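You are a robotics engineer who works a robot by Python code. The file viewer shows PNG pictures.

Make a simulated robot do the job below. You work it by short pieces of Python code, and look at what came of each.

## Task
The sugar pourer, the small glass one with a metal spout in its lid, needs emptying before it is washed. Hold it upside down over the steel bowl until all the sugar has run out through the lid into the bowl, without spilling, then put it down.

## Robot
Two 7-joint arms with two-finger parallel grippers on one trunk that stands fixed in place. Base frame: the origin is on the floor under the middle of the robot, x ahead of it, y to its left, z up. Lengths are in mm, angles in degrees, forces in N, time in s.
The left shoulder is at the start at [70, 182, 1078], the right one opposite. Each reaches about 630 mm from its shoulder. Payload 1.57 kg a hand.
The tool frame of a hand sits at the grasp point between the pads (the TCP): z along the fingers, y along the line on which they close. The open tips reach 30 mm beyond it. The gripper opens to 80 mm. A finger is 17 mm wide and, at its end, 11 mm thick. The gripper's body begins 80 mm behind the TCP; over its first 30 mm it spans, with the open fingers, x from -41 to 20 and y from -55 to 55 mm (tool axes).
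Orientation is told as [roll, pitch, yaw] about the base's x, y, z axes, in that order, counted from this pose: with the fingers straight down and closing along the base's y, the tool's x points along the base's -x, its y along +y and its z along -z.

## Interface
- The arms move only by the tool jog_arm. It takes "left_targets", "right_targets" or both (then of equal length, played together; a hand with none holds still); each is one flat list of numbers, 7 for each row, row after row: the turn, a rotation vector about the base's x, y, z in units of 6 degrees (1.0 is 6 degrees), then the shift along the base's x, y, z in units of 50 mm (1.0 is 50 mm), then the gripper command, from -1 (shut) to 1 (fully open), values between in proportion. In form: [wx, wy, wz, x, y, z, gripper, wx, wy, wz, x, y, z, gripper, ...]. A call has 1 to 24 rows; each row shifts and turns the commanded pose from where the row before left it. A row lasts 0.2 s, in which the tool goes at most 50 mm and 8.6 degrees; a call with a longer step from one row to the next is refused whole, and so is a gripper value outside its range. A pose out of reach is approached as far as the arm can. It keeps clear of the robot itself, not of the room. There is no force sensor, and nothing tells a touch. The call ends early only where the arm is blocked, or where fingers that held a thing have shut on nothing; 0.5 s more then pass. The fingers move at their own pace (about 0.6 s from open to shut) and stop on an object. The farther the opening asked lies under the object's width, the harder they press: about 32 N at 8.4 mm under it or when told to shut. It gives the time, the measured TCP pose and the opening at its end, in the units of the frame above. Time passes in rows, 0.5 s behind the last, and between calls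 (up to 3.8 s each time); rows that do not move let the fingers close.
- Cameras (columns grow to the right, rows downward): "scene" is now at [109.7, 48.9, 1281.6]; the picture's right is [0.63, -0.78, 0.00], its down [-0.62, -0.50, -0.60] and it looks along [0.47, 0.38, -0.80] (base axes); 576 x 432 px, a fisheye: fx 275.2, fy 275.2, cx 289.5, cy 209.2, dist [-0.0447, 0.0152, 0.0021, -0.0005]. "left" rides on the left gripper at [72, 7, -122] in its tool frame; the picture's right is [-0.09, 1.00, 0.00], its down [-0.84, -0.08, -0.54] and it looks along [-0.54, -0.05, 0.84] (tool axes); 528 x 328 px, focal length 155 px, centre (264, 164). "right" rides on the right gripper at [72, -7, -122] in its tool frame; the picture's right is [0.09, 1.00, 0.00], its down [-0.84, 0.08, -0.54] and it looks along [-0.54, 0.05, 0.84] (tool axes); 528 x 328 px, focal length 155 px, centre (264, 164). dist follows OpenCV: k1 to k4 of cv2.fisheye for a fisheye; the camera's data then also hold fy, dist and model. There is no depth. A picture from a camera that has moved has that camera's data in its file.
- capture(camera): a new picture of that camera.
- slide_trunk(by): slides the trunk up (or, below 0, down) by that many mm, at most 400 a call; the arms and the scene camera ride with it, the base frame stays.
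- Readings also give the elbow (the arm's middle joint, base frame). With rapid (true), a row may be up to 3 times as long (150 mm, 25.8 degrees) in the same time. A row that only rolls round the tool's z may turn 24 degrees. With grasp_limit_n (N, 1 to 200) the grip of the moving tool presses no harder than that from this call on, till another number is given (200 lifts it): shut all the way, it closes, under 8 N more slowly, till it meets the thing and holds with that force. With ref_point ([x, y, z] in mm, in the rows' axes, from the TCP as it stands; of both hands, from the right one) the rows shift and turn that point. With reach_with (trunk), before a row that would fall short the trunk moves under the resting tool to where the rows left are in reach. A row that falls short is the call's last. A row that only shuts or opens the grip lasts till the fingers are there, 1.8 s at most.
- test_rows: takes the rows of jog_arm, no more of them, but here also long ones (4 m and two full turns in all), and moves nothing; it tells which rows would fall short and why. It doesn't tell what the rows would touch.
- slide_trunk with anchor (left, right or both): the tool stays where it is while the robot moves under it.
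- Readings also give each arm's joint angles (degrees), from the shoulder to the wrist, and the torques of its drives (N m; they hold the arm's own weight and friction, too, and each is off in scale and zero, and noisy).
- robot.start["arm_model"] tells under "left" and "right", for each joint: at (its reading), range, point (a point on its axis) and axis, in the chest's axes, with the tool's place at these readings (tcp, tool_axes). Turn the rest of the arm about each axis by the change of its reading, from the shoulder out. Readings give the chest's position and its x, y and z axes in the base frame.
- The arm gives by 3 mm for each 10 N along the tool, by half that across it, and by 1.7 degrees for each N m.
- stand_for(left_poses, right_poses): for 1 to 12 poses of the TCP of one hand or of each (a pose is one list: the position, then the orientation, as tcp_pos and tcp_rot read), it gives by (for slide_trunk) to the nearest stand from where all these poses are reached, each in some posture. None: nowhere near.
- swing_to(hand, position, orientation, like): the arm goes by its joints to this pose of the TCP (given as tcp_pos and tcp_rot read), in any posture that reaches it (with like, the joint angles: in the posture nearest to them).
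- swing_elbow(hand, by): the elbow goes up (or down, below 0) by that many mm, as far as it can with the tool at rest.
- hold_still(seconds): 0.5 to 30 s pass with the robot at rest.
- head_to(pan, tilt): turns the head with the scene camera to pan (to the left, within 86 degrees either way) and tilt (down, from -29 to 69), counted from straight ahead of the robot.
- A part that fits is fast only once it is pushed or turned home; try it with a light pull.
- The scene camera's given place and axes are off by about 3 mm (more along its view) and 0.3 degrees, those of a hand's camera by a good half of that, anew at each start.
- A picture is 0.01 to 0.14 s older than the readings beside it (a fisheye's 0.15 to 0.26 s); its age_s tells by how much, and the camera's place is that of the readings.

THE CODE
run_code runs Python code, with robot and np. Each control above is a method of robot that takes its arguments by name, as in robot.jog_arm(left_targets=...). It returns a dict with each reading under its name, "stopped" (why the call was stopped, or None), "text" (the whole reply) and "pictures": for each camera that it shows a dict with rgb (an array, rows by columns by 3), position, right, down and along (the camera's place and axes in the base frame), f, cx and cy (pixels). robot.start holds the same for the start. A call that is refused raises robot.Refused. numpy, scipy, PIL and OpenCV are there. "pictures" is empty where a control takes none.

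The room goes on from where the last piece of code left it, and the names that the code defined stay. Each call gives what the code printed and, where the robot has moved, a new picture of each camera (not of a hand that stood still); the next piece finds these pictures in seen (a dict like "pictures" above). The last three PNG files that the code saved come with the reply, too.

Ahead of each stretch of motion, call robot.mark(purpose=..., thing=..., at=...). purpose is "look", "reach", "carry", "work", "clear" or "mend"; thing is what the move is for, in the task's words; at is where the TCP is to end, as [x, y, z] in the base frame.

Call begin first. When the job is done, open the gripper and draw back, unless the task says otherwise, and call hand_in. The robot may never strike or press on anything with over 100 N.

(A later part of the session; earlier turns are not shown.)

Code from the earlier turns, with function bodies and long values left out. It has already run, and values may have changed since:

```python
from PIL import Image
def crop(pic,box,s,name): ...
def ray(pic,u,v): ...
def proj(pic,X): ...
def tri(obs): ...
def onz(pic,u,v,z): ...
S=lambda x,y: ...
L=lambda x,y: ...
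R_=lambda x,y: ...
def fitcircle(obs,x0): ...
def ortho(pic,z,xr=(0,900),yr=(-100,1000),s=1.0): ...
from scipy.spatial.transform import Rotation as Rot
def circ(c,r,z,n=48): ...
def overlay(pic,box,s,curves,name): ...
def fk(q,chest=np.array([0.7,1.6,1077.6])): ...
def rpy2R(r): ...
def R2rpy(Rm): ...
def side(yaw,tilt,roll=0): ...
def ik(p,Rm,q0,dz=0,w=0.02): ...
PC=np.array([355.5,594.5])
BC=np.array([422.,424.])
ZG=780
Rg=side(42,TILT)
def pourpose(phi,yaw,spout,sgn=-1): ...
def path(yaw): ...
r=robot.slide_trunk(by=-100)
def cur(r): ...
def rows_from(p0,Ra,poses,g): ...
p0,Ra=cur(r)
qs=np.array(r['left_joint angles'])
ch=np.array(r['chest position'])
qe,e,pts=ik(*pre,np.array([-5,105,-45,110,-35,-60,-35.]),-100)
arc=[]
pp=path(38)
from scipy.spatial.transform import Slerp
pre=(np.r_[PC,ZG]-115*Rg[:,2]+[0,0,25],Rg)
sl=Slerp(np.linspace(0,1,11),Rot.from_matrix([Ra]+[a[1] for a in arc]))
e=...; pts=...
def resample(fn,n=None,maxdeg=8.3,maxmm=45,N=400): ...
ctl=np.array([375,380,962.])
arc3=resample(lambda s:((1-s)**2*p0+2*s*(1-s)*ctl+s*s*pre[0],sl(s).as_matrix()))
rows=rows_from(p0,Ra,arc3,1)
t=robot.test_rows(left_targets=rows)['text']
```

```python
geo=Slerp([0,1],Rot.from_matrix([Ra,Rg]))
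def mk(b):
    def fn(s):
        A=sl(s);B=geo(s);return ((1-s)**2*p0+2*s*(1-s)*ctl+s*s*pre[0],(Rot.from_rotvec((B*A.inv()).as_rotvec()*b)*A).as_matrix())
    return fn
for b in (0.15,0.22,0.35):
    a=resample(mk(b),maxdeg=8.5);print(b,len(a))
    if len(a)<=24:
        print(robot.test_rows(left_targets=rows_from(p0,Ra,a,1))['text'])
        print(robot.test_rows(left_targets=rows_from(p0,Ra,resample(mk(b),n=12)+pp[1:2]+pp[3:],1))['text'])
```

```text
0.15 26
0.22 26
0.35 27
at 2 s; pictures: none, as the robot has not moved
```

```python
rows=rows_from(p0,Ra,arc3[:24],1)
t=robot.test_rows(left_targets=rows)['text'];print(t,arc3[23][0])
if 'every row' in t:
    robot.mark(purpose="reach",thing="sugar pourer",at=[float(v) for v in arc3[23][0]])
    r=robot.jog_arm(left_targets=rows);print(r['text'])
```

```text
every row is in reach [294.23446824 482.26886769 860.17052471]
time_s: 7.4
left_tcp_pos: [294.7, 481.0, 859.4]
left_tcp_rot: [-38.1, 65.2, 168.9]
left_finger_gap: 80.2
left_joint angles: [23.5, 133.6, -81.7, 132.4, -44.6, -45.7, -34.9]
left_joint torques: [0.46, 4.3, 2.11, -0.61, -0.2, -0.71, 0.0]
left_elbow: [18.3, 356.3, 1104.0]
right_tcp_pos: [274.5, 45.0, 1017.2]
right_tcp_rot: [0.0, 0.1, -0.1]
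right_finger_gap: 80.0
right_joint angles: [133.7, -8.8, -77.3, 56.0, -53.6, 115.2, -101.7]
right_joint torques: [4.36, 3.0, 1.77, -0.82, 0.02, 0.02, -0.02]
right_elbow: [219.5, -126.4, 1129.2]
left joints allow a turn about the tool's z of: [170.0, -340.0]
trunk travel left (down, up): [-616.0, 324.0]
chest position: [0.9, 1.5, 979.0]
chest axes: [[1.0, 0.0, -0.0013], [0.0, 1.0, -0.0022], [0.0013, 0.0022, 1.0]]
head pan, tilt: [39.2, 52.8]
at 7 s; pictures: scene, left
```

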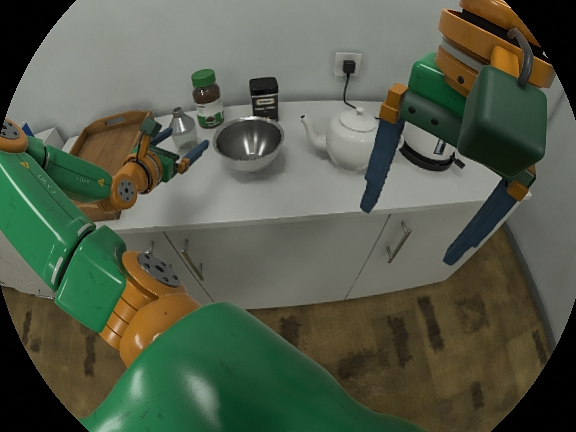

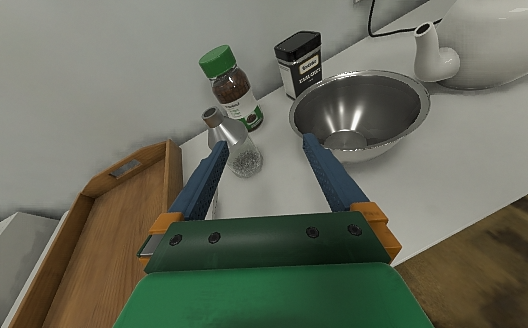

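```python
P2=dict(seen)
cv_=[circ(PC,31,730),circ(PC,32,815),circ(PC,12,866),circ(BC,80,812,96)]
overlay(P2['scene'],(160,95,330,185),7,cv_,'a.png')
overlay(P2['left'],(185,95,285,190),9,cv_,'b.png')
overlay(P2['left'],(275,10,475,175),5,cv_,'c.png')
```

```text
at 7 s; pictures: a.png, b.png, c.png
```

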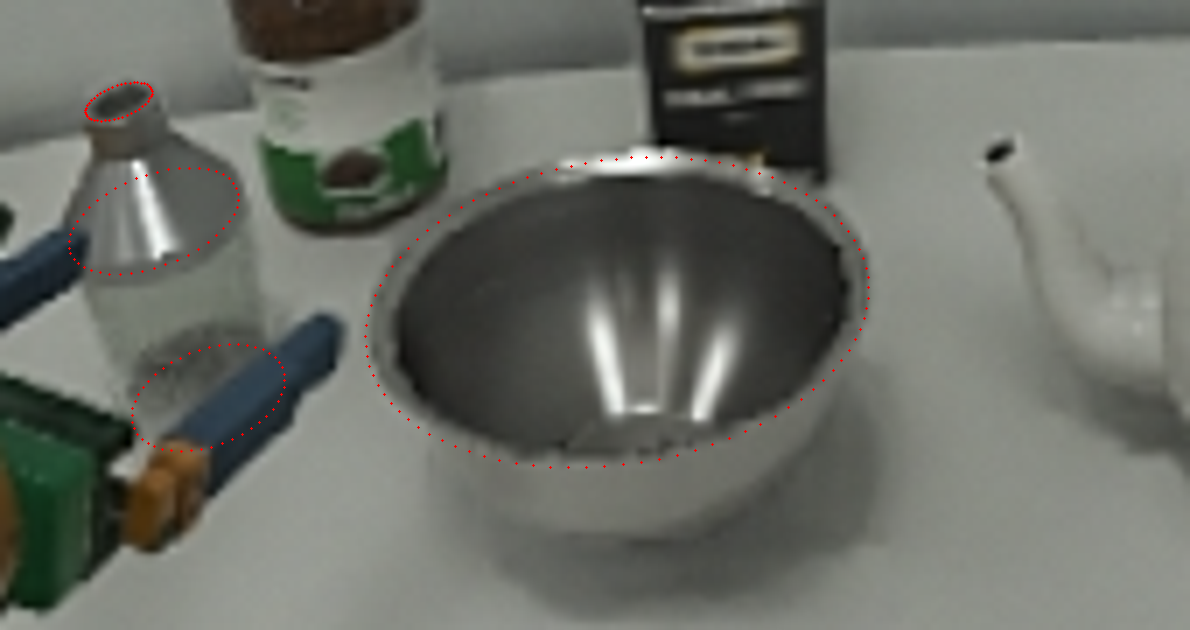

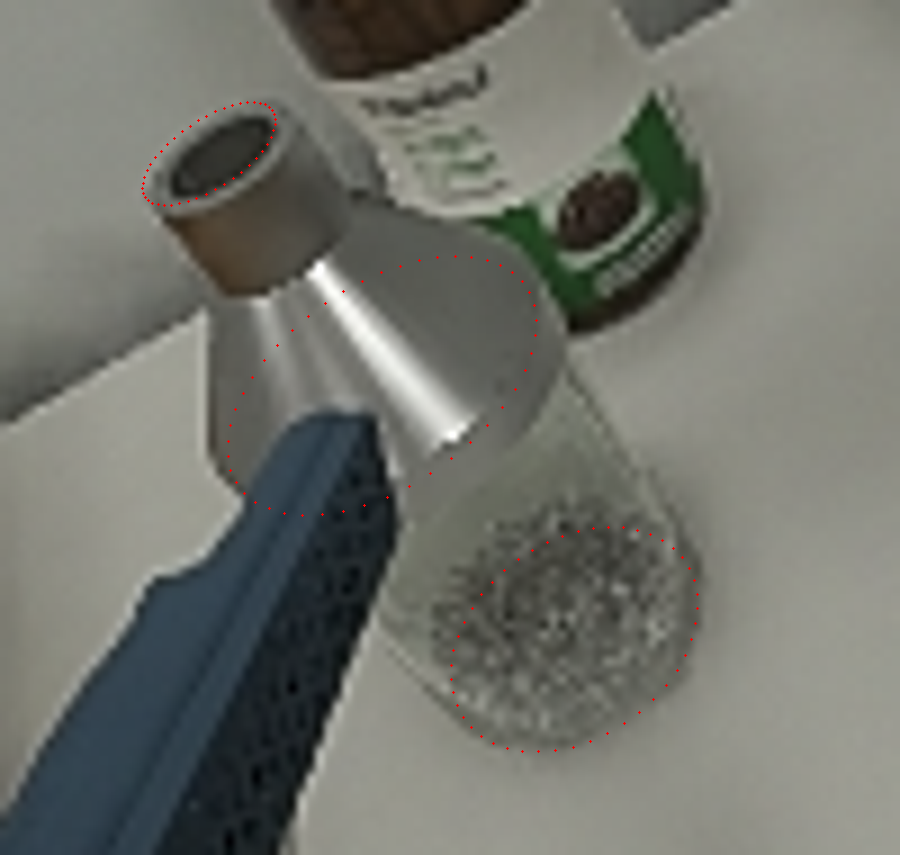

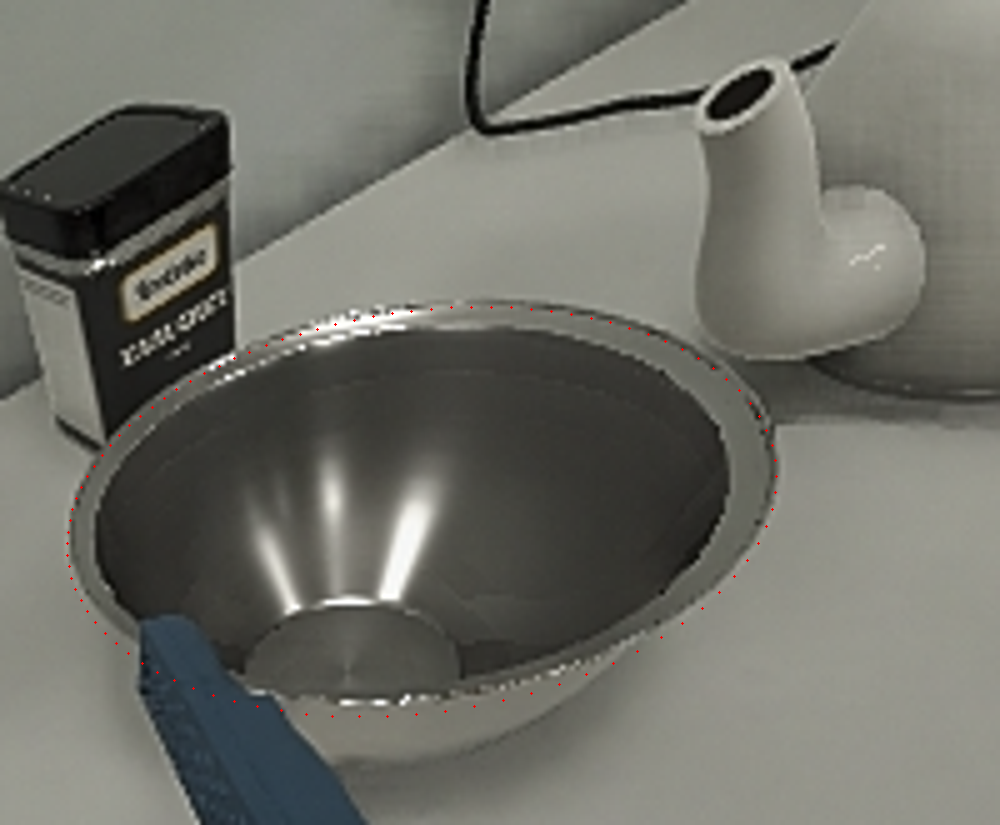

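```python
S2=lambda x,y:(P2['scene'],160+x/7-.5,95+y/7-.5)
L2=lambda x,y:(P2['left'],185+x/9-.5,95+y/9-.5)
L3=lambda x,y:(P2['left'],275+x/5-.5,10+y/5-.5)
X,e=tri([S(277,338),L(632,387),R_(733,317),S2(121,103),L2(222,155)]);print('spout',X,e)
print('teapot spout',tri([S(967,392),L(78,674),S2(1000,152),L3(740,94)]))
print('bowl floor',onz(*L3(348,672),733))
fb=fitcircle([S2(369,330),S2(420,415),S2(560,460),S2(720,440),S2(840,355),S2(868,280),S2(810,190),S2(660,151),S2(480,197),
 L3(70,540),L3(120,625),L3(380,705),L3(560,672),L3(720,575),L3(778,455),L3(700,348),L3(490,298),L3(280,335),L3(130,420)],[422,424,812,80]);print(fb)
PC=np.array([356.0,594.0])
p0,Ra=cur(r);G=np.r_[PC,ZG]
s1=Slerp([0,1],Rot.from_matrix([Ra,Rg]))
zg=Rg[:,2]
wp=[(np.array([286,498,844.]),s1(.25).as_matrix()),(np.array([282,514,828.]),s1(.5).as_matrix()),(np.array([285,527,812.]),s1(.75).as_matrix()),
    (G-82*zg+[0,0,5],Rg),(G-60*zg,Rg),(G-38*zg,Rg),(G-18*zg,Rg),(G-5*zg,Rg),(G,Rg)]
rows=rows_from(p0,Ra,wp,1);print(np.array(rows).reshape(-1,7).round(2))
t=robot.test_rows(left_targets=rows)['text'];print(t)
if 'every row' in t and np.linalg.norm(X[:2]-PC)<3:
    robot.mark(purpose="reach",thing="sugar pourer",at=[float(v) for v in G])
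    r=robot.jog_arm(left_targets=rows);print(r['text'])
```

```text
spout [355.4 593.8 865.8] [[0.2, 0.2], [-0.2, 0.1], [-0.4, 0.1], [-0.2, -0.0], [-1.1, -0.1]]
teapot spout (array([524.5, 351.1, 843. ]), [[0.2, 0.2], [0.5, 0.0], [0.1, 0.2], [0.9, -0.4]])
bowl floor [422.6379464  423.94861575 733.        ]
(array([423.5, 423.4, 813.9,  79.3]), array([ 0.9, -0.4,  0.5,  1.9, -0.8, -0.9,  0. ,  1.1, -1.1,  0.5, -1.6,
        0.4, -0. , -0.9, -0.1,  0. ,  0.5, -0.4,  0.5]))
[[-0.3  -0.69  0.68 -0.17  0.34 -0.31  1.  ]
 [-0.3  -0.69  0.68 -0.08  0.32 -0.32  1.  ]
 [-0.3  -0.69  0.68  0.06  0.26 -0.32  1.  ]
 [-0.3  -0.69  0.68  0.22  0.26 -0.26  1.  ]
 [ 0.    0.    0.    0.32  0.29 -0.18  1.  ]
 [ 0.    0.    0.    0.32  0.29 -0.08  1.  ]
 [ 0.    0.    0.    0.29  0.26 -0.07  1.  ]
 [ 0.    0.    0.    0.19  0.17 -0.05  1.  ]
 [ 0.    0.    0.    0.07  0.07 -0.02  1.  ]]
every row is in reach
time_s: 9.7
left_tcp_pos: [354.0, 594.0, 780.5]
left_tcp_rot: [1.2, 79.8, -137.0]
left_finger_gap: 80.2
left_joint angles: [34.7, 93.1, -86.2, 84.3, -39.5, -46.6, -24.0]
left_joint torques: [2.7, 4.57, 2.91, -0.83, -0.19, -0.65, -0.02]
left_elbow: [77.2, 402.7, 969.6]
right_tcp_pos: [274.6, 45.0, 1017.3]
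right_tcp_rot: [0.0, 0.1, -0.1]
right_finger_gap: 80.0
right_joint angles: [133.8, -8.7, -77.3, 56.3, -53.5, 115.2, -101.6]
right_joint torques: [4.26, 2.14, 1.64, -1.3, 0.02, 0.05, -0.03]
right_elbow: [218.1, -127.7, 1130.9]
left joints allow a turn about the tool's z of: [150.0, -190.0]
trunk travel left (down, up): [-616.0, 324.0]
chest position: [1.3, 1.9, 979.0]
chest axes: [[1.0, 0.0, -0.0017], [0.0, 1.0, -0.0026], [0.0017, 0.0026, 1.0]]
head pan, tilt: [39.2, 52.8]
at 10 s; pictures: scene, left
```

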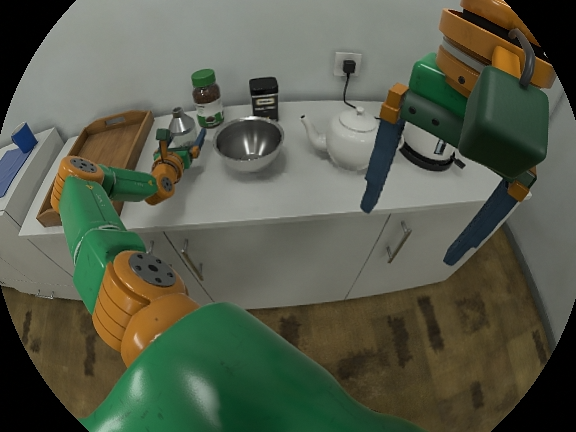

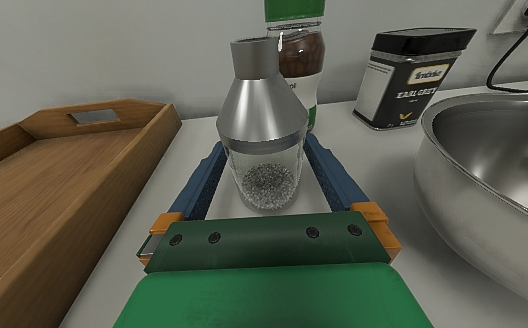

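```python
P3=dict(seen);p0,Ra=cur(r)
cv_=[circ(PC,32,730),circ(PC,34,818),circ(PC,12.5,866),np.array([p0+Ra@[0,y,0] for y in np.linspace(-40,40,9)])]
overlay(P3['left'],(190,25,350,225),5,cv_,'a.png')
# hand camera housing seen on the right hand
pr=np.array(r['right_tcp_pos']);Rr=rpy2R(r['right_tcp_rot'])
def box(p,Rm,xs,ys,zs):
    o=[]
    for s in np.linspace(0,1,15):
        for a in (0,1):
            for b in (0,1):
                o+=[[xs[0]+s*(xs[1]-xs[0]),ys[a],zs[b]],[xs[a],ys[0]+s*(ys[1]-ys[0]),zs[b]],[xs[a],ys[b],zs[0]+s*(zs[1]-zs[0])]]
    return np.array(o)@Rm.T+p
overlay(P3['scene'],(130,95,230,205),8,[box(p0,Ra,(50,105),(-22,25),(-155,-108))],'b.png')
overlay(P3['scene'],(350,0,576,270),4,[box(pr,Rr,(50,105),(-25,22),(-155,-108))],'c.png')
```

```text
at 10 s; pictures: a.png, b.png, c.png
```

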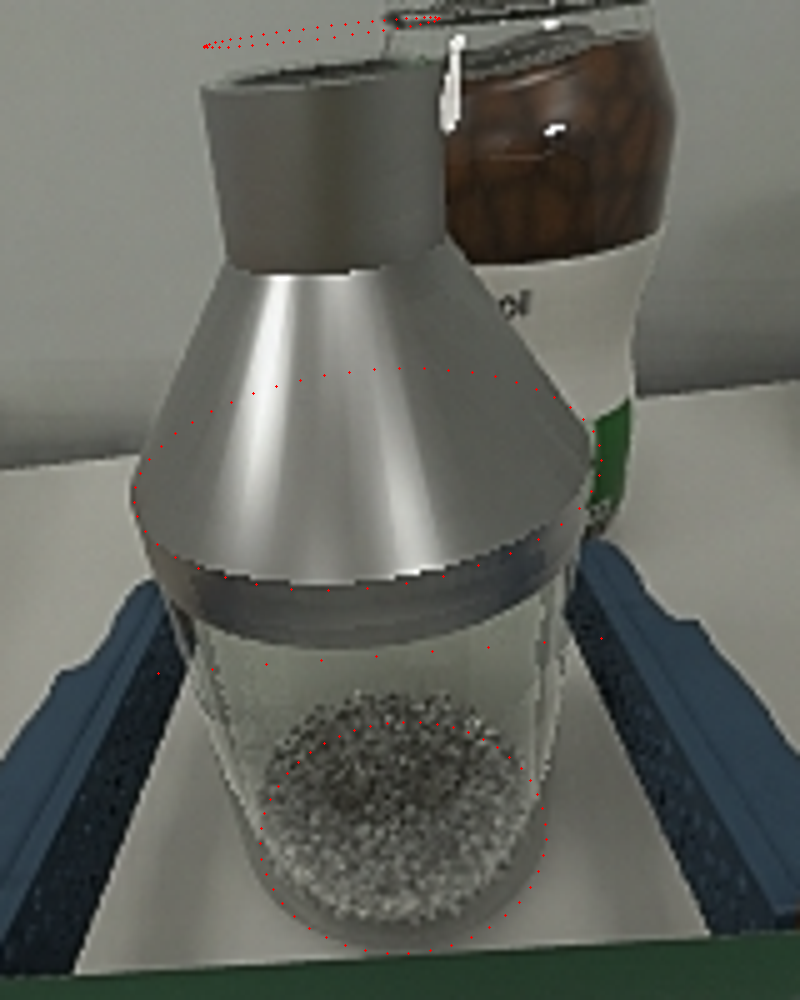

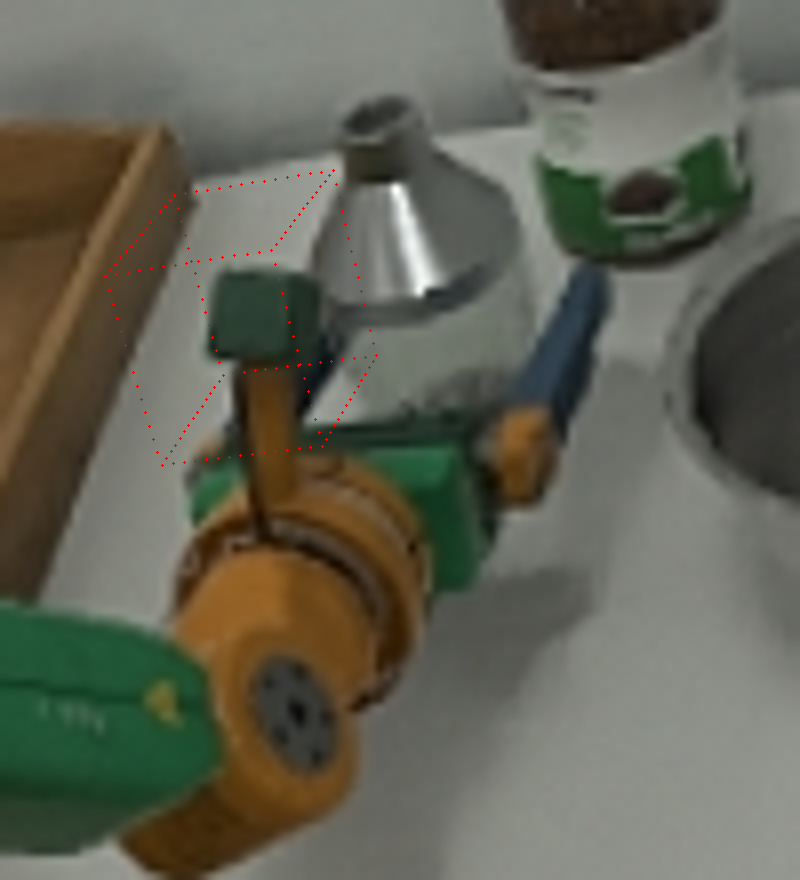

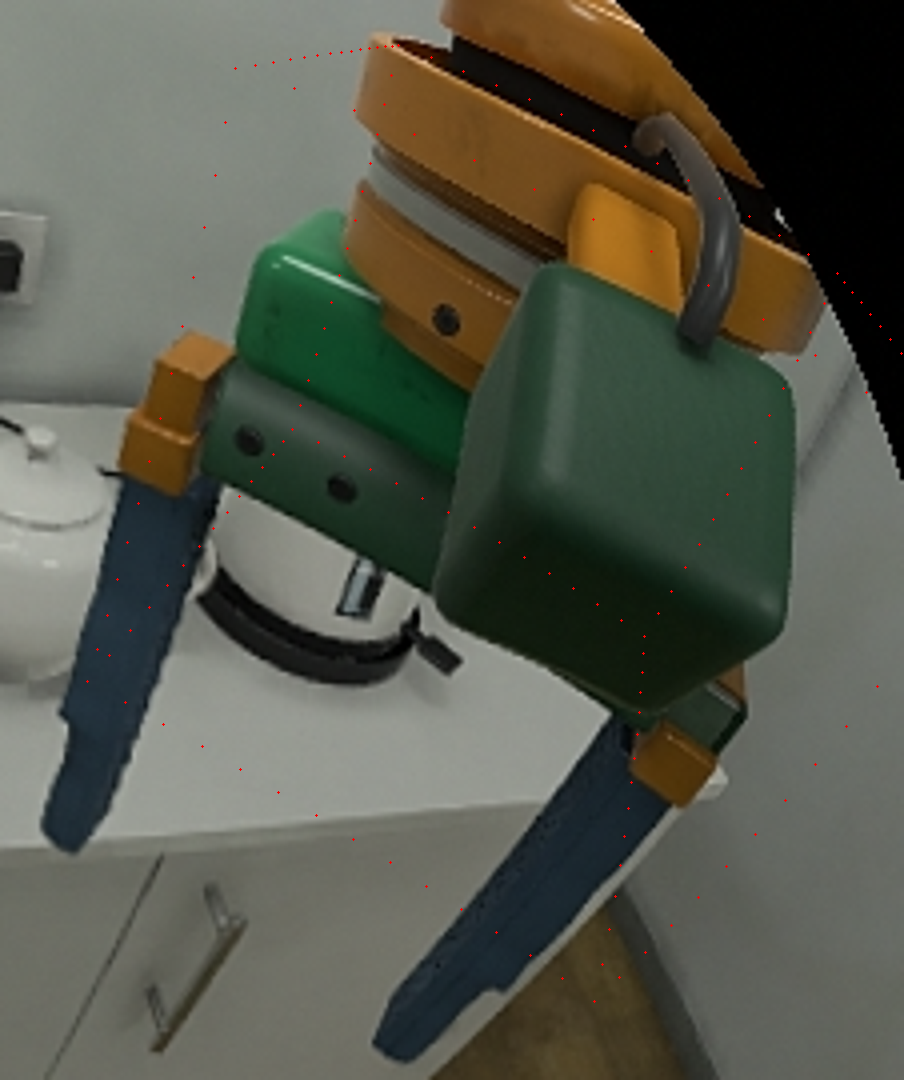

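```python
robot.mark(purpose="reach",thing="sugar pourer",at=[float(v) for v in G])
r=robot.jog_arm(left_targets=[0,0,0,0,0,0,-1],grasp_limit_n=28);print(r['text'])
pG,RG=cur(r)
sp_tool=RG.T@(np.array([355.3,594.6,863.])-pG);print(sp_tool)
BC=np.array([423.,423.6]);YAW=33
hv=np.array([np.cos(np.radians(YAW)),np.sin(np.radians(YAW)),0]);tv=np.array([-hv[1],hv[0],0])
def pose(phi,t,z,n=-8,yaw=YAW):
    h=np.array([np.cos(np.radians(yaw)),np.sin(np.radians(yaw)),0])
    Rm=Rot.from_rotvec(-h*np.radians(phi)).as_matrix()@Rot.from_euler('z',yaw-42,degrees=True).as_matrix()@RG
    return np.r_[BC,z]+t*tv+n*hv-Rm@sp_tool,Rm
d0=np.array([355.3,594.6,0])-np.r_[BC,0];T0,N0=d0@tv,d0@hv;print(T0,N0)
I=np.eye(3);O=np.zeros(3)
pcw=(355.3,594.6)
pour_pts=(np.vstack([circ(pcw,33,z) for z in range(730,811,10)]+[circ(pcw,34,818),circ(pcw,23,834),circ(pcw,13,850),circ(pcw,13,863)])-pG)@RG
parts={'pourer':pour_pts,'fingers':np.vstack([box(O,I,(-12,12),(30,50),(-80,30)),box(O,I,(-12,12),(-50,-30),(-80,30))]),
 'body':np.vstack([box(O,I,(-41,20),(-55,55),(-110,-80)),box(O,I,(-45,45),(-45,45),(-240,-110))]),'cam':box(O,I,(58,92),(-8,22),(-143,-108))}
rim=circ(BC,80,814,120);tsp=np.vstack([circ((524,351),13,z,16) for z in (850,835,815)]);jar=np.vstack([circ((478,647),38,z) for z in (780,820,860,897)])
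def clear(p,Rm):
    o={}
    for nm,ob in (('bowl',rim),('teapot',tsp),('jar',jar)):
        ds={k:np.linalg.norm((v@Rm.T+p)[:,None]-ob[None],axis=2).min() for k,v in parts.items()}
        k=min(ds,key=ds.get);o[nm]=(k,round(ds[k]))
    return o
from scipy.interpolate import PchipInterpolator
keys=np.array([[0,0,T0,863,N0,42],[1,0,T0,871,N0,42],[2,0,T0,893,N0,42],[4,0,T0-12,948,N0-3,41],[6,6,T0-50,983,N0-13,39],[8,20,92,992,10,36],[11,43,42,975,-2,34],[14,66,12,948,-8,33],[16,80,-2,926,-8,33]])
f1=PchipInterpolator(keys[:,0],keys[:,1:])
carry=[pose(*f1(i)) for i in range(1,17)]
k2=np.array([[80,-2,926],[90,-9,908],[105,-16,880],[120,-17,856],[135,-13,841],[150,-7,833],[165,-2,830],[180,0,829]])
f2=PchipInterpolator(k2[:,0],k2[:,1:])
pp_=lambda a:pose(a,*f2(a))
tip=[pp_(a) for a in range(90,181,15)]
for p,Rm in carry+tip: print(p.round(0),clear(p,Rm))
A=np.array(rows_from(pG,RG,carry,-1)).reshape(-1,7);print(np.linalg.norm(A[:,:3],axis=1).max()*6,np.linalg.norm(A[:,3:6],axis=1).max()*50)
print(robot.test_rows(left_targets=rows_from(pG,RG,carry+tip,-1))['text'])
```

```text
time_s: 10.6
left_tcp_pos: [354.0, 594.1, 780.4]
left_tcp_rot: [1.1, 79.8, -137.1]
left_finger_gap: 67.2
left_joint angles: [34.6, 93.0, -86.2, 84.1, -39.7, -46.7, -23.7]
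left_joint torques: [2.99, 5.61, 2.82, -0.73, -0.28, -0.77, 0.07]
left_elbow: [77.8, 401.1, 969.1]
right_tcp_pos: [274.7, 45.0, 1017.2]
right_tcp_rot: [0.0, 0.1, -0.1]
right_finger_gap: 80.0
right_joint angles: [133.8, -8.8, -77.3, 56.1, -53.5, 115.2, -101.6]
right_joint torques: [4.49, 2.2, 1.73, -1.17, 0.0, 0.03, -0.04]
right_elbow: [218.7, -125.2, 1127.0]
left joints allow a turn about the tool's z of: [150.0, -190.0]
trunk travel left (down, up): [-616.0, 324.0]
chest position: [1.4, 1.6, 979.0]
chest axes: [[1.0, -0.0001, -0.0017], [0.0001, 1.0, -0.0024], [0.0017, 0.0024, 1.0]]
head pan, tilt: [39.2, 52.8]
[ 81.52346868   0.77495123 -13.34254494]
180.28472978918484 36.35527753766443
[354. 594. 788.] {'bowl': ('body', 39), 'teapot': ('body', 230), 'jar': ('fingers', 60)}
[354. 594. 810.] {'bowl': ('body', 40), 'teapot': ('body', 230), 'jar': ('fingers', 58)}
[355. 590. 839.] {'bowl': ('body', 38), 'teapot': ('body', 228), 'jar': ('fingers', 62)}
[358. 582. 865.] {'bowl': ('body', 41), 'teapot': ('fingers', 221), 'jar': ('pourer', 63)}
[365. 564. 886.] {'bowl': ('pourer', 44), 'teapot': ('fingers', 204), 'jar': ('pourer', 68)}
[376. 538. 901.] {'bowl': ('pourer', 40), 'teapot': ('fingers', 180), 'jar': ('pourer', 77)}
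[386. 511. 908.] {'bowl': ('pourer', 45), 'teapot': ('fingers', 156), 'jar': ('fingers', 86)}
[397. 483. 914.] {'bowl': ('pourer', 42), 'teapot': ('pourer', 125), 'jar': ('fingers', 98)}
[408. 457. 916.] {'bowl': ('pourer', 56), 'teapot': ('pourer', 98), 'jar': ('fingers', 113)}
[419. 432. 915.] {'bowl': ('body', 49), 'teapot': ('pourer', 76), 'jar': ('fingers', 133)}
[429. 411. 914.] {'bowl': ('body', 44), 'teapot': ('pourer', 60), 'jar': ('fingers', 153)}
[437. 393. 914.] {'bowl': ('body', 43), 'teapot': ('pourer', 47), 'jar': ('pourer', 172)}
[443. 378. 914.] {'bowl': ('body', 46), 'teapot': ('pourer', 36), 'jar': ('pourer', 182)}
[450. 365. 914.] {'bowl': ('fingers', 51), 'teapot': ('pourer', 31), 'jar': ('pourer', 185)}
[456. 356. 913.] {'bowl': ('fingers', 46), 'teapot': ('pourer', 31), 'jar': ('pourer', 189)}
[461. 349. 911.] {'bowl': ('fingers', 46), 'teapot': ('fingers', 25), 'jar': ('pourer', 192)}
[465. 342. 908.] {'bowl': ('fingers', 43), 'teapot': ('fingers', 17), 'jar': ('pourer', 195)}
[467. 338. 901.] {'bowl': ('fingers', 39), 'teapot': ('fingers', 12), 'jar': ('pourer', 200)}
[464. 344. 897.] {'bowl': ('cam', 28), 'teapot': ('fingers', 11), 'jar': ('pourer', 199)}
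[454. 358. 899.] {'bowl': ('cam', 19), 'teapot': ('fingers', 16), 'jar': ('pourer', 196)}
[442. 378. 904.] {'bowl': ('cam', 20), 'teapot': ('fingers', 33), 'jar': ('fingers', 180)}
[428. 399. 910.] {'bowl': ('cam', 22), 'teapot': ('fingers', 56), 'jar': ('fingers', 159)}
[415. 418. 912.] {'bowl': ('cam', 22), 'teapot': ('fingers', 79), 'jar': ('fingers', 143)}
7.905485741863635 31.241338888272246
every row is in reach
at 11 s; pictures: scene, left
```

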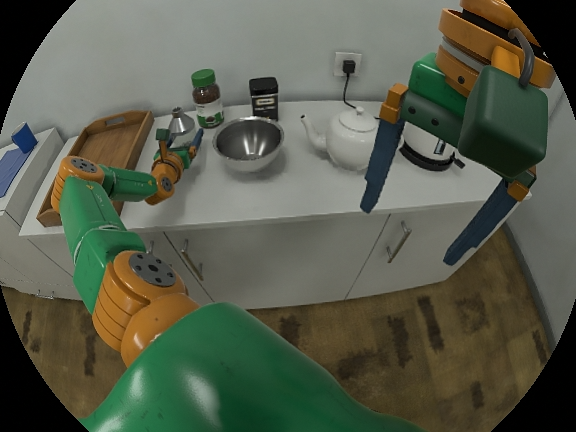

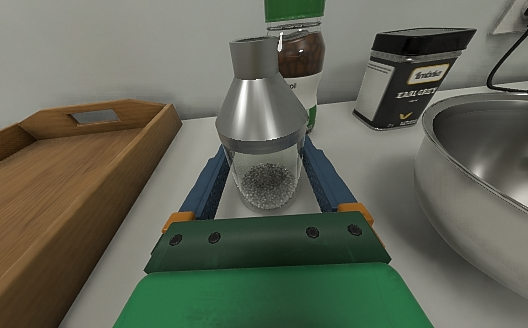

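```python
keys=np.array([[0,0,T0,863,N0,42],[1,0,T0,871,N0,42],[2,0,T0,893,N0,42],[4,0,T0-12,948,N0-3,41],[6,6,T0-50,983,N0-13,39],[8,20,92,992,10,36],[11,43,45,975,-4,34],[14,66,16,950,-11,33],[15,72,10,941,-11,33]])
f1=PchipInterpolator(keys[:,0],keys[:,1:])
carry=[pose(*f1(i)) for i in range(1,16)]
k2=np.array([[72,10,941],[90,-1,911],[105,-6,885],[120,-8,861],[135,-6,844],[150,-3,834],[165,0,830],[180,0,829]])
f2=PchipInterpolator(k2[:,0],k2[:,1:])
pp_=lambda a:pose(a,*f2(a),n=-11)
for a in range(90,181,15): print(a,clear(*pp_(a)))
robot.mark(purpose="carry",thing="sugar pourer",at=[float(v) for v in carry[-1][0]])
r=robot.jog_arm(left_targets=rows_from(pG,RG,carry,-1));print(r['text'])
p,Rm=cur(r);print(p-carry[-1][0],np.degrees(Rot.from_matrix(Rm@carry[-1][1].T).as_rotvec()),p+Rm@sp_tool)
```

```text
90 {'bowl': ('body', 46), 'teapot': ('fingers', 23), 'jar': ('pourer', 192)}
105 {'bowl': ('fingers', 41), 'teapot': ('fingers', 19), 'jar': ('pourer', 195)}
120 {'bowl': ('cam', 34), 'teapot': ('fingers', 18), 'jar': ('pourer', 195)}
135 {'bowl': ('cam', 23), 'teapot': ('fingers', 23), 'jar': ('pourer', 193)}
150 {'bowl': ('cam', 23), 'teapot': ('fingers', 37), 'jar': ('fingers', 179)}
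165 {'bowl': ('cam', 24), 'teapot': ('fingers', 58), 'jar': ('fingers', 160)}
180 {'bowl': ('cam', 24), 'teapot': ('fingers', 80), 'jar': ('fingers', 146)}
time_s: 14.1
left_tcp_pos: [450.4, 358.8, 916.8]
left_tcp_rot: [86.9, 17.5, -67.5]
left_finger_gap: 67.2
left_joint angles: [45.1, 86.7, -59.6, 131.5, -12.0, -68.4, -8.9]
left_joint torques: [4.97, 3.25, 4.44, 0.55, -1.34, -0.13, -0.04]
left_elbow: [99.2, 399.6, 964.7]
right_tcp_pos: [274.8, 45.2, 1017.6]
right_tcp_rot: [-0.1, 0.1, -0.1]
right_finger_gap: 80.0
right_joint angles: [133.9, -8.8, -77.2, 56.3, -53.5, 115.2, -101.4]
right_joint torques: [4.28, 2.74, 1.78, -1.06, 0.04, 0.02, -0.03]
right_elbow: [218.7, -125.2, 1127.0]
left joints allow a turn about the tool's z of: [160.0, -180.0]
trunk travel left (down, up): [-616.0, 324.0]
chest position: [2.3, 1.8, 979.8]
chest axes: [[1.0, 0.0, -0.0025], [0.0, 1.0, -0.0024], [0.0025, 0.0024, 1.0]]
head pan, tilt: [39.2, 52.8]
[ 0.4610965  -0.73276128  1.7987127 ] [-0.05232393  0.00365215  0.20952276] [408.54817494 425.13402565 942.74073593]
at 14 s; pictures: scene, left
```

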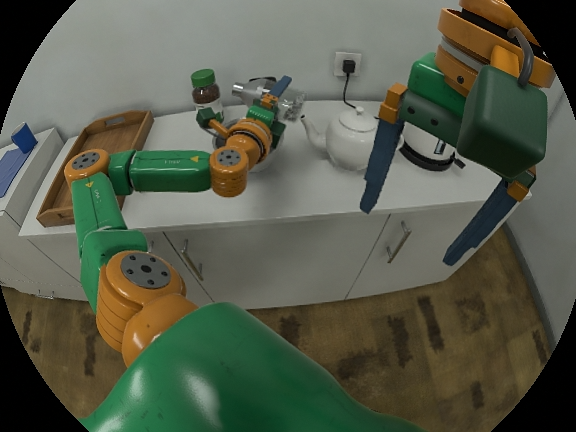

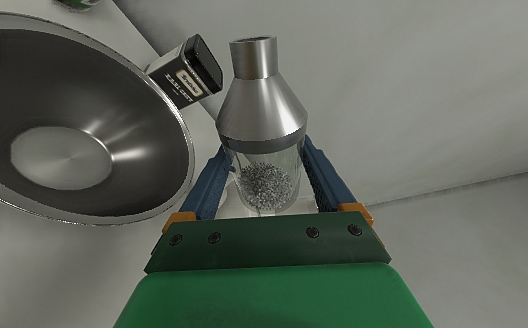

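```python
P4=dict(seen)
overlay(P4['left'],(0,0,330,240),3,[circ(BC,79.5,814,96)],'a.png')
fl=onz(P4['left'],70,157,733);print('bowl floor',fl)
angs=np.linspace(72,180,25)[1:]
tip=[pp_(a) for a in angs]
rows=rows_from(*carry[-1],tip,-1)
t=robot.test_rows(left_targets=rows)['text'];print(t)
if 'every row' in t and np.linalg.norm(fl[:2]-BC)<10:
    robot.mark(purpose="work",thing="sugar pourer",at=[float(v) for v in tip[-1][0]])
    r=robot.jog_arm(left_targets=rows);print(r['text'])
    p,Rm=cur(r);print(p-tip[-1][0],np.degrees(Rot.from_matrix(Rm@tip[-1][1].T).as_rotvec()),p+Rm@sp_tool)
```

```text
bowl floor [424.53578268 425.49602588 733.        ]
every row is in reach
time_s: 20.0
left_tcp_pos: [414.1, 417.6, 911.1]
left_tcp_rot: [178.0, -79.6, -144.9]
left_finger_gap: 67.2
left_joint angles: [23.9, 90.4, -55.6, 125.6, -36.5, -79.4, 118.3]
left_joint torques: [4.76, 4.22, 4.14, 0.22, -1.18, -0.53, 0.02]
left_elbow: [88.6, 398.2, 968.3]
right_tcp_pos: [274.8, 45.2, 1017.6]
right_tcp_rot: [0.0, 0.1, -0.1]
right_finger_gap: 80.0
right_joint angles: [133.8, -8.8, -77.3, 56.2, -53.5, 115.2, -101.5]
right_joint torques: [4.22, 2.64, 1.68, -1.09, 0.0, 0.02, -0.04]
right_elbow: [218.7, -125.2, 1127.0]
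left joints allow a turn about the tool's z of: [290.0, -50.0]
trunk travel left (down, up): [-616.0, 324.0]
chest position: [2.1, 2.0, 979.8]
chest axes: [[1.0, 0.0, -0.0022], [0.0, 1.0, -0.0026], [0.0022, 0.0026, 1.0]]
head pan, tilt: [39.2, 52.8]
[ 1.14480392  1.11732344 -0.5       ] [ 0.57226129  0.14017767 -0.0500716 ] [414.718701   419.55060091 828.51360666]
at 20 s; pictures: scene, left, a.png
```

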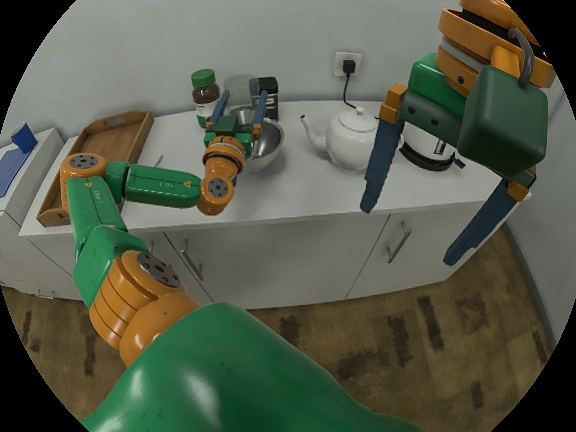

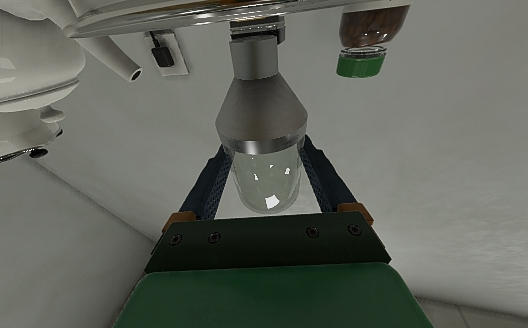

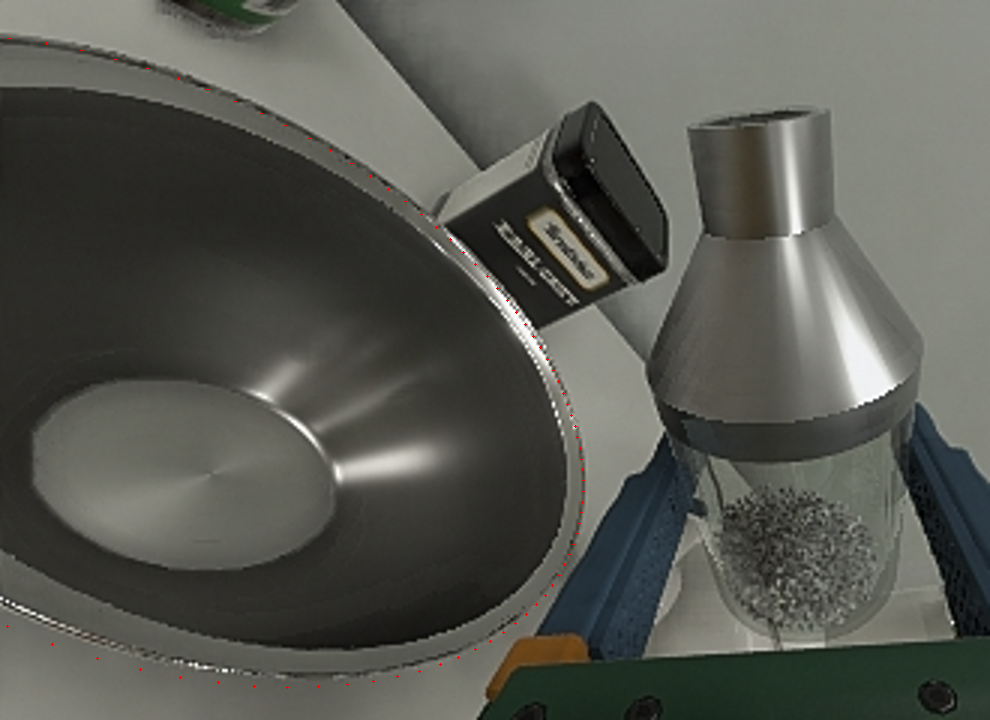

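```python
ims=[seen['left']]
robot.mark(purpose="work",thing="sugar pourer",at=[float(v) for v in tip[-1][0]])
ims.append(robot.capture(camera='left')['pictures']['left'])
for k in range(2):
    r=robot.hold_still(seconds=2.0)
    ims.append(robot.capture(camera='left')['pictures']['left'])
print(r['time_s'])
def tile(ims,box,s,name,cols=2):
    t=[np.array(Image.fromarray(np.array(i['rgb']).astype(np.uint8)).crop(box).resize(((box[2]-box[0])*s,(box[3]-box[1])*s),Image.BICUBIC)) for i in ims]
    Image.fromarray(np.vstack([np.hstack(t[i:i+cols]) for i in range(0,len(t),cols)])).save(name)
tile(ims,(210,0,305,60),6,'a.png')
sc=robot.capture(camera='scene')['pictures']['scene']
crop(sc,(180,60,320,190),7,'b.png')
crop(ims[-1],(190,0,340,225),4,'c.png')
```

```text
24.0
at 24 s; pictures: scene, a.png, b.png, c.png
```

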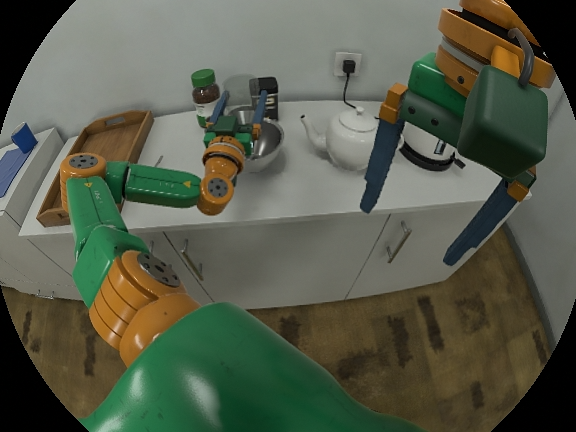

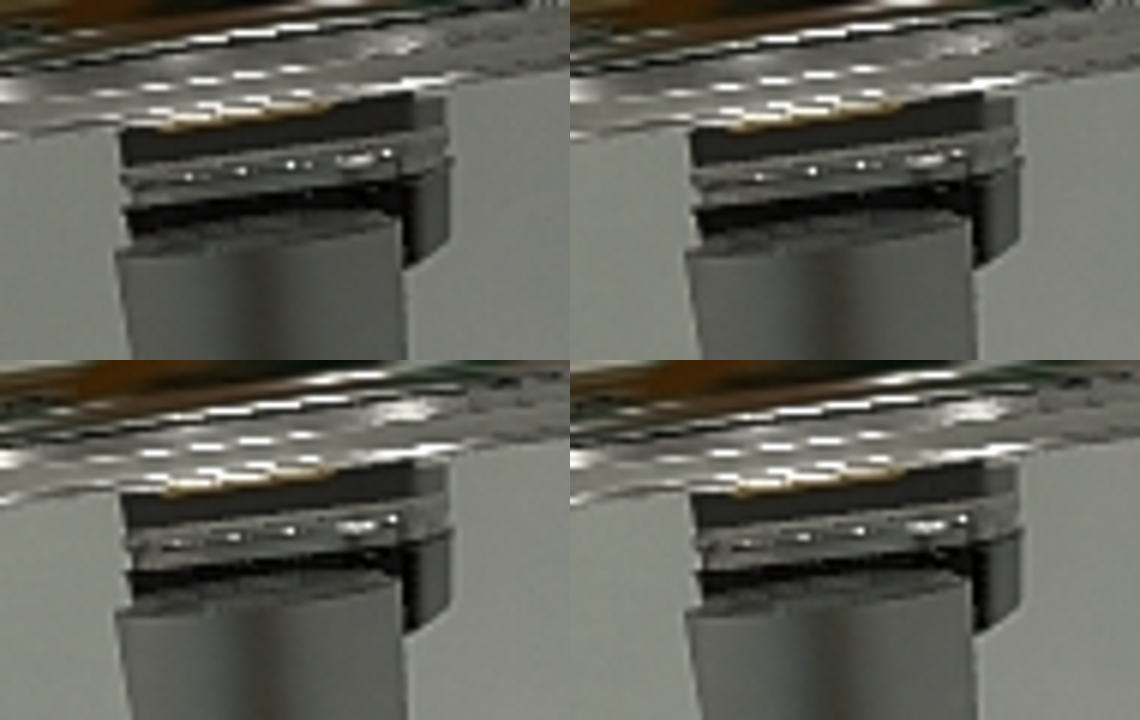

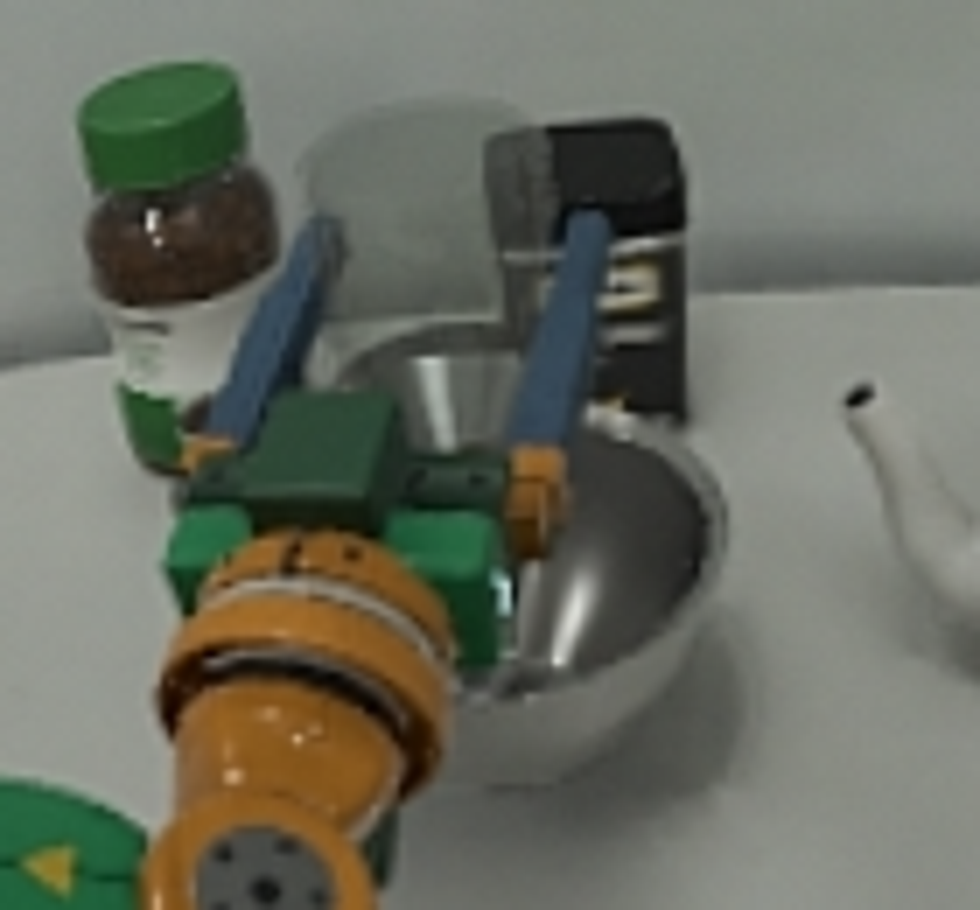

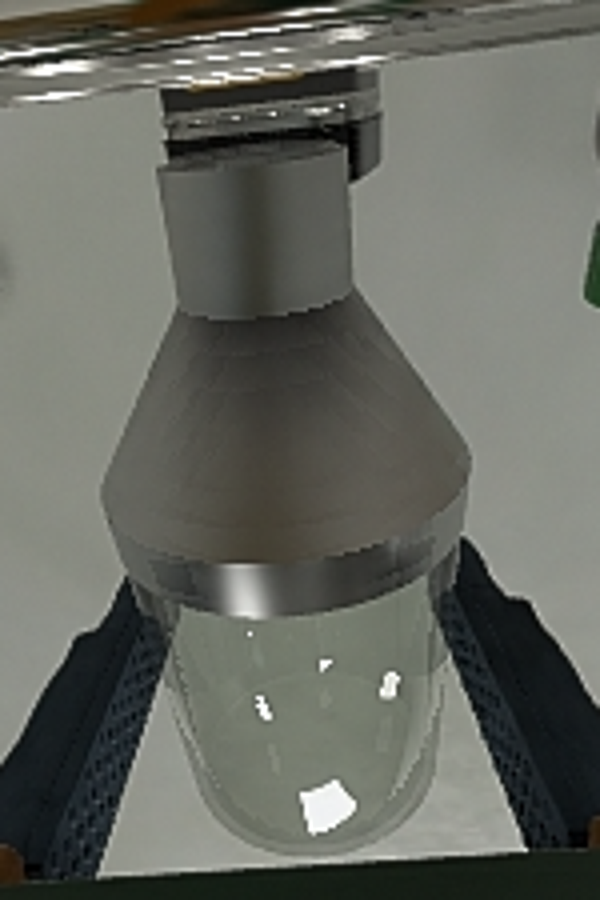

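```python
rc=robot.capture(camera='right')['pictures']['right']
crop(rc,(350,110,510,240),7,'a.png')
tile([P2['scene'],sc],(225,135,285,180),10,'b.png')
```

```text
at 24 s; pictures: a.png, b.png
```

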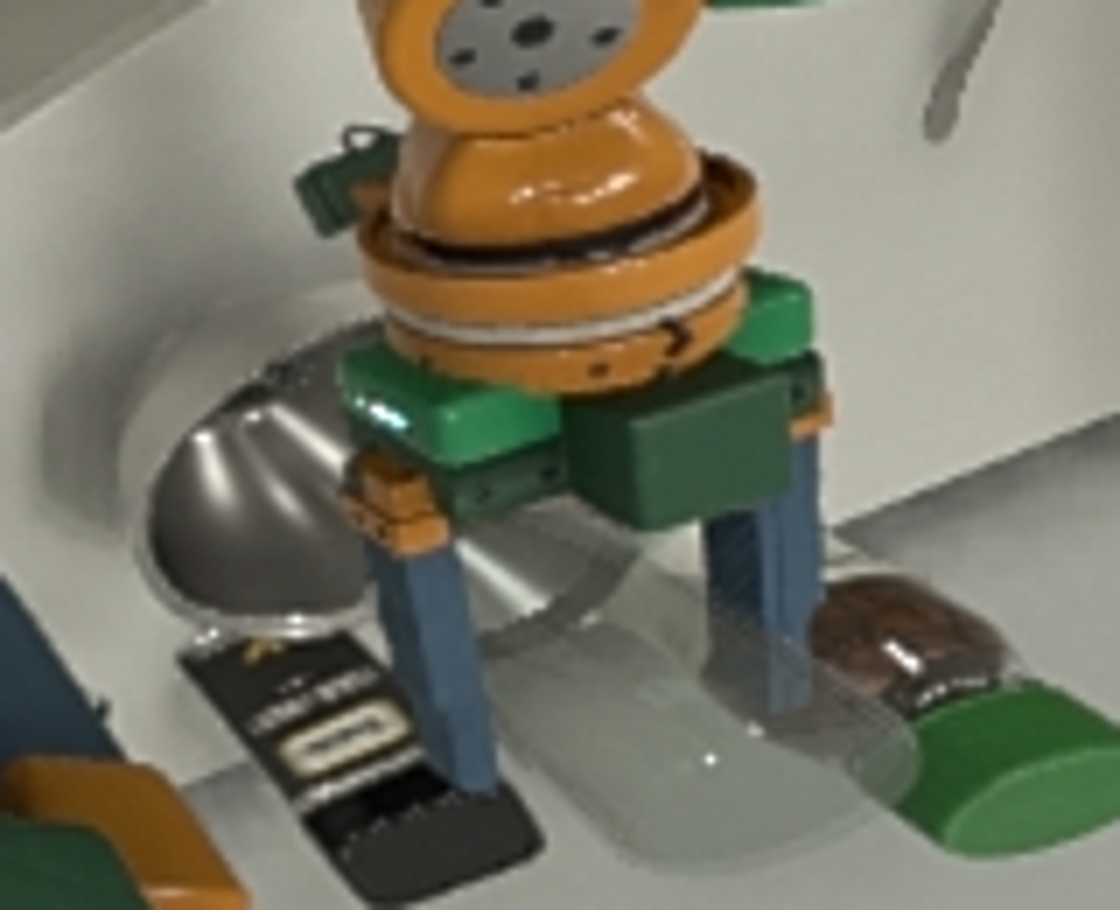

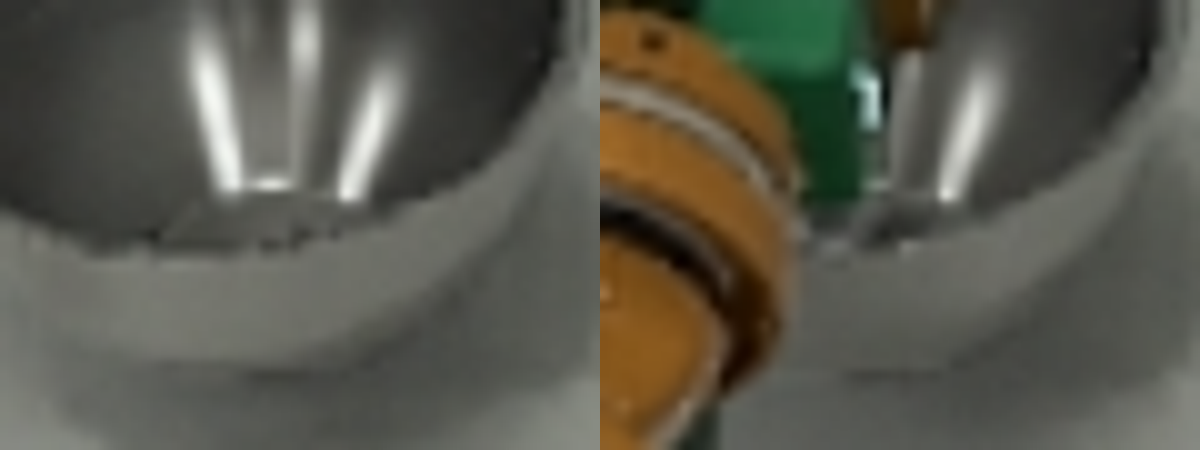

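```python
back=[pp_(a) for a in np.linspace(180,72,15)[1:]]+[pose(*f1(i)) for i in (14,13,12,11,10)]
rows=rows_from(*tip[-1],back,-1)
t=robot.test_rows(left_targets=rows)['text'];print(t)
if 'every row' in t:
    robot.mark(purpose="carry",thing="sugar pourer",at=[float(v) for v in back[-1][0]])
    r=robot.jog_arm(left_targets=rows);print(r['text'])
    lc=robot.capture(camera='left')['pictures']['left']
    crop(lc,(0,20,340,300),3,'a.png')
```

```text
every row is in reach
time_s: 28.3
left_tcp_pos: [415.1, 434.6, 913.9]
left_tcp_rot: [76.4, 53.5, -72.5]
left_finger_gap: 67.2
left_joint angles: [43.3, 105.3, -61.0, 128.7, -6.0, -54.7, -35.6]
left_joint torques: [3.34, 3.3, 4.28, -0.31, -1.15, -0.46, 0.03]
left_elbow: [49.6, 397.8, 1014.2]
right_tcp_pos: [274.8, 45.2, 1017.6]
right_tcp_rot: [0.0, 0.1, -0.1]
right_finger_gap: 80.0
right_joint angles: [133.8, -8.8, -77.3, 56.1, -53.5, 115.3, -101.6]
right_joint torques: [4.07, 3.16, 1.72, -1.07, -0.04, 0.02, -0.04]
right_elbow: [218.7, -125.2, 1127.0]
left joints allow a turn about the tool's z of: [200.0, -220.0]
trunk travel left (down, up): [-616.0, 324.0]
chest position: [1.8, 2.2, 979.5]
chest axes: [[1.0, 0.0, -0.002], [0.0, 1.0, -0.0027], [0.002, 0.0027, 1.0]]
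head pan, tilt: [39.2, 52.8]
at 28 s; pictures: scene, left, a.png
```

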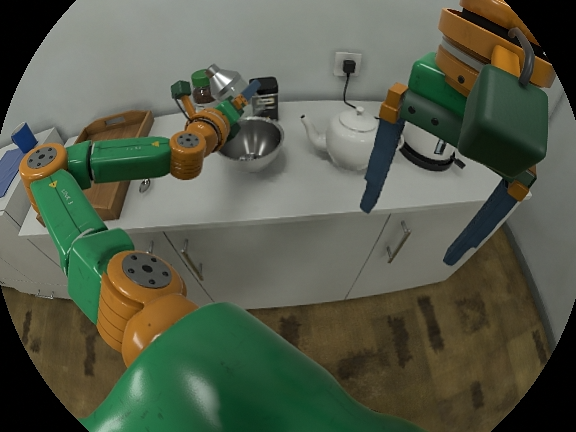

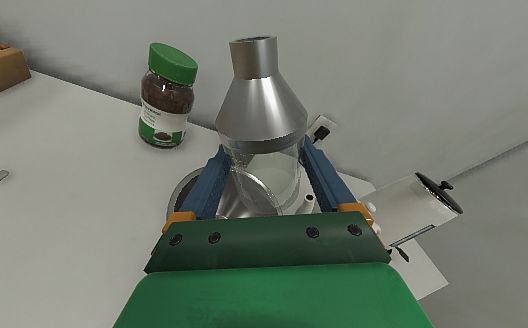

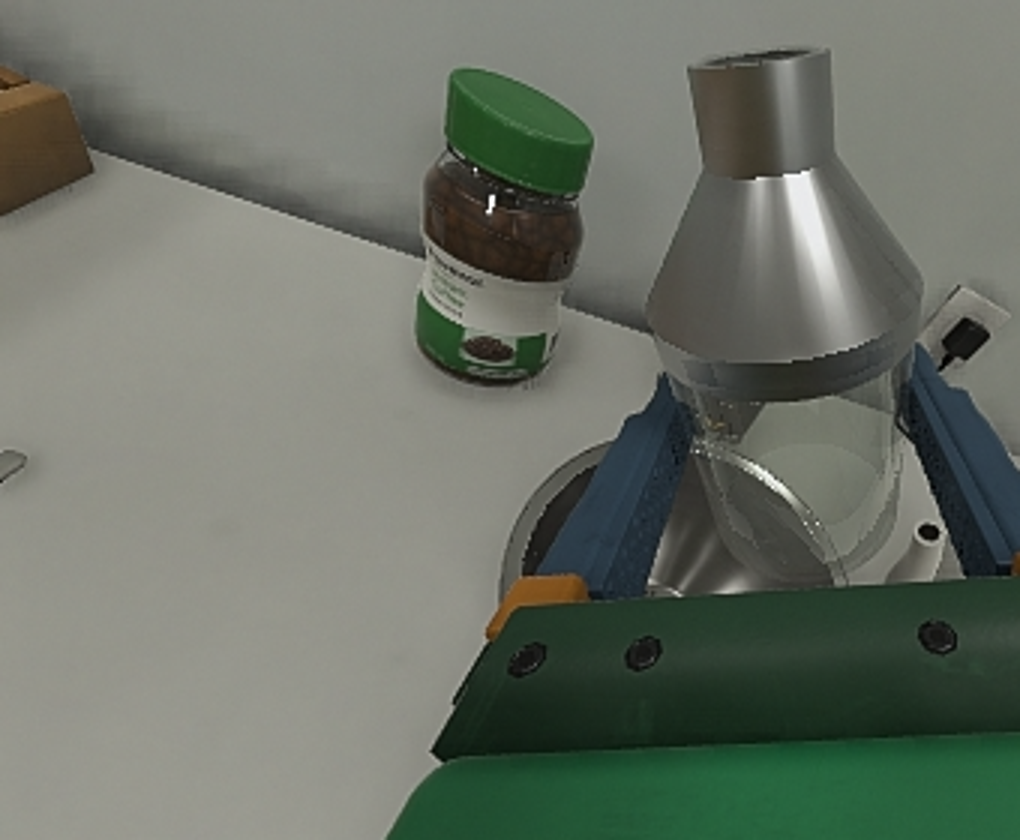

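```python
def avg(cam,n=4):
    ps=[robot.capture(camera=cam)['pictures'][cam] for _ in range(n)]
    o=dict(ps[0]);o['rgb']=np.mean([np.array(p['rgb'],float) for p in ps],0);return o
crop(avg('left'),(205,130,325,225),9,'a.png')
crop(avg('scene'),(190,95,320,200),8,'b.png')
crop(avg('right'),(350,125,460,215),9,'c.png')
```

```text
at 28 s; pictures: a.png, b.png, c.png
```

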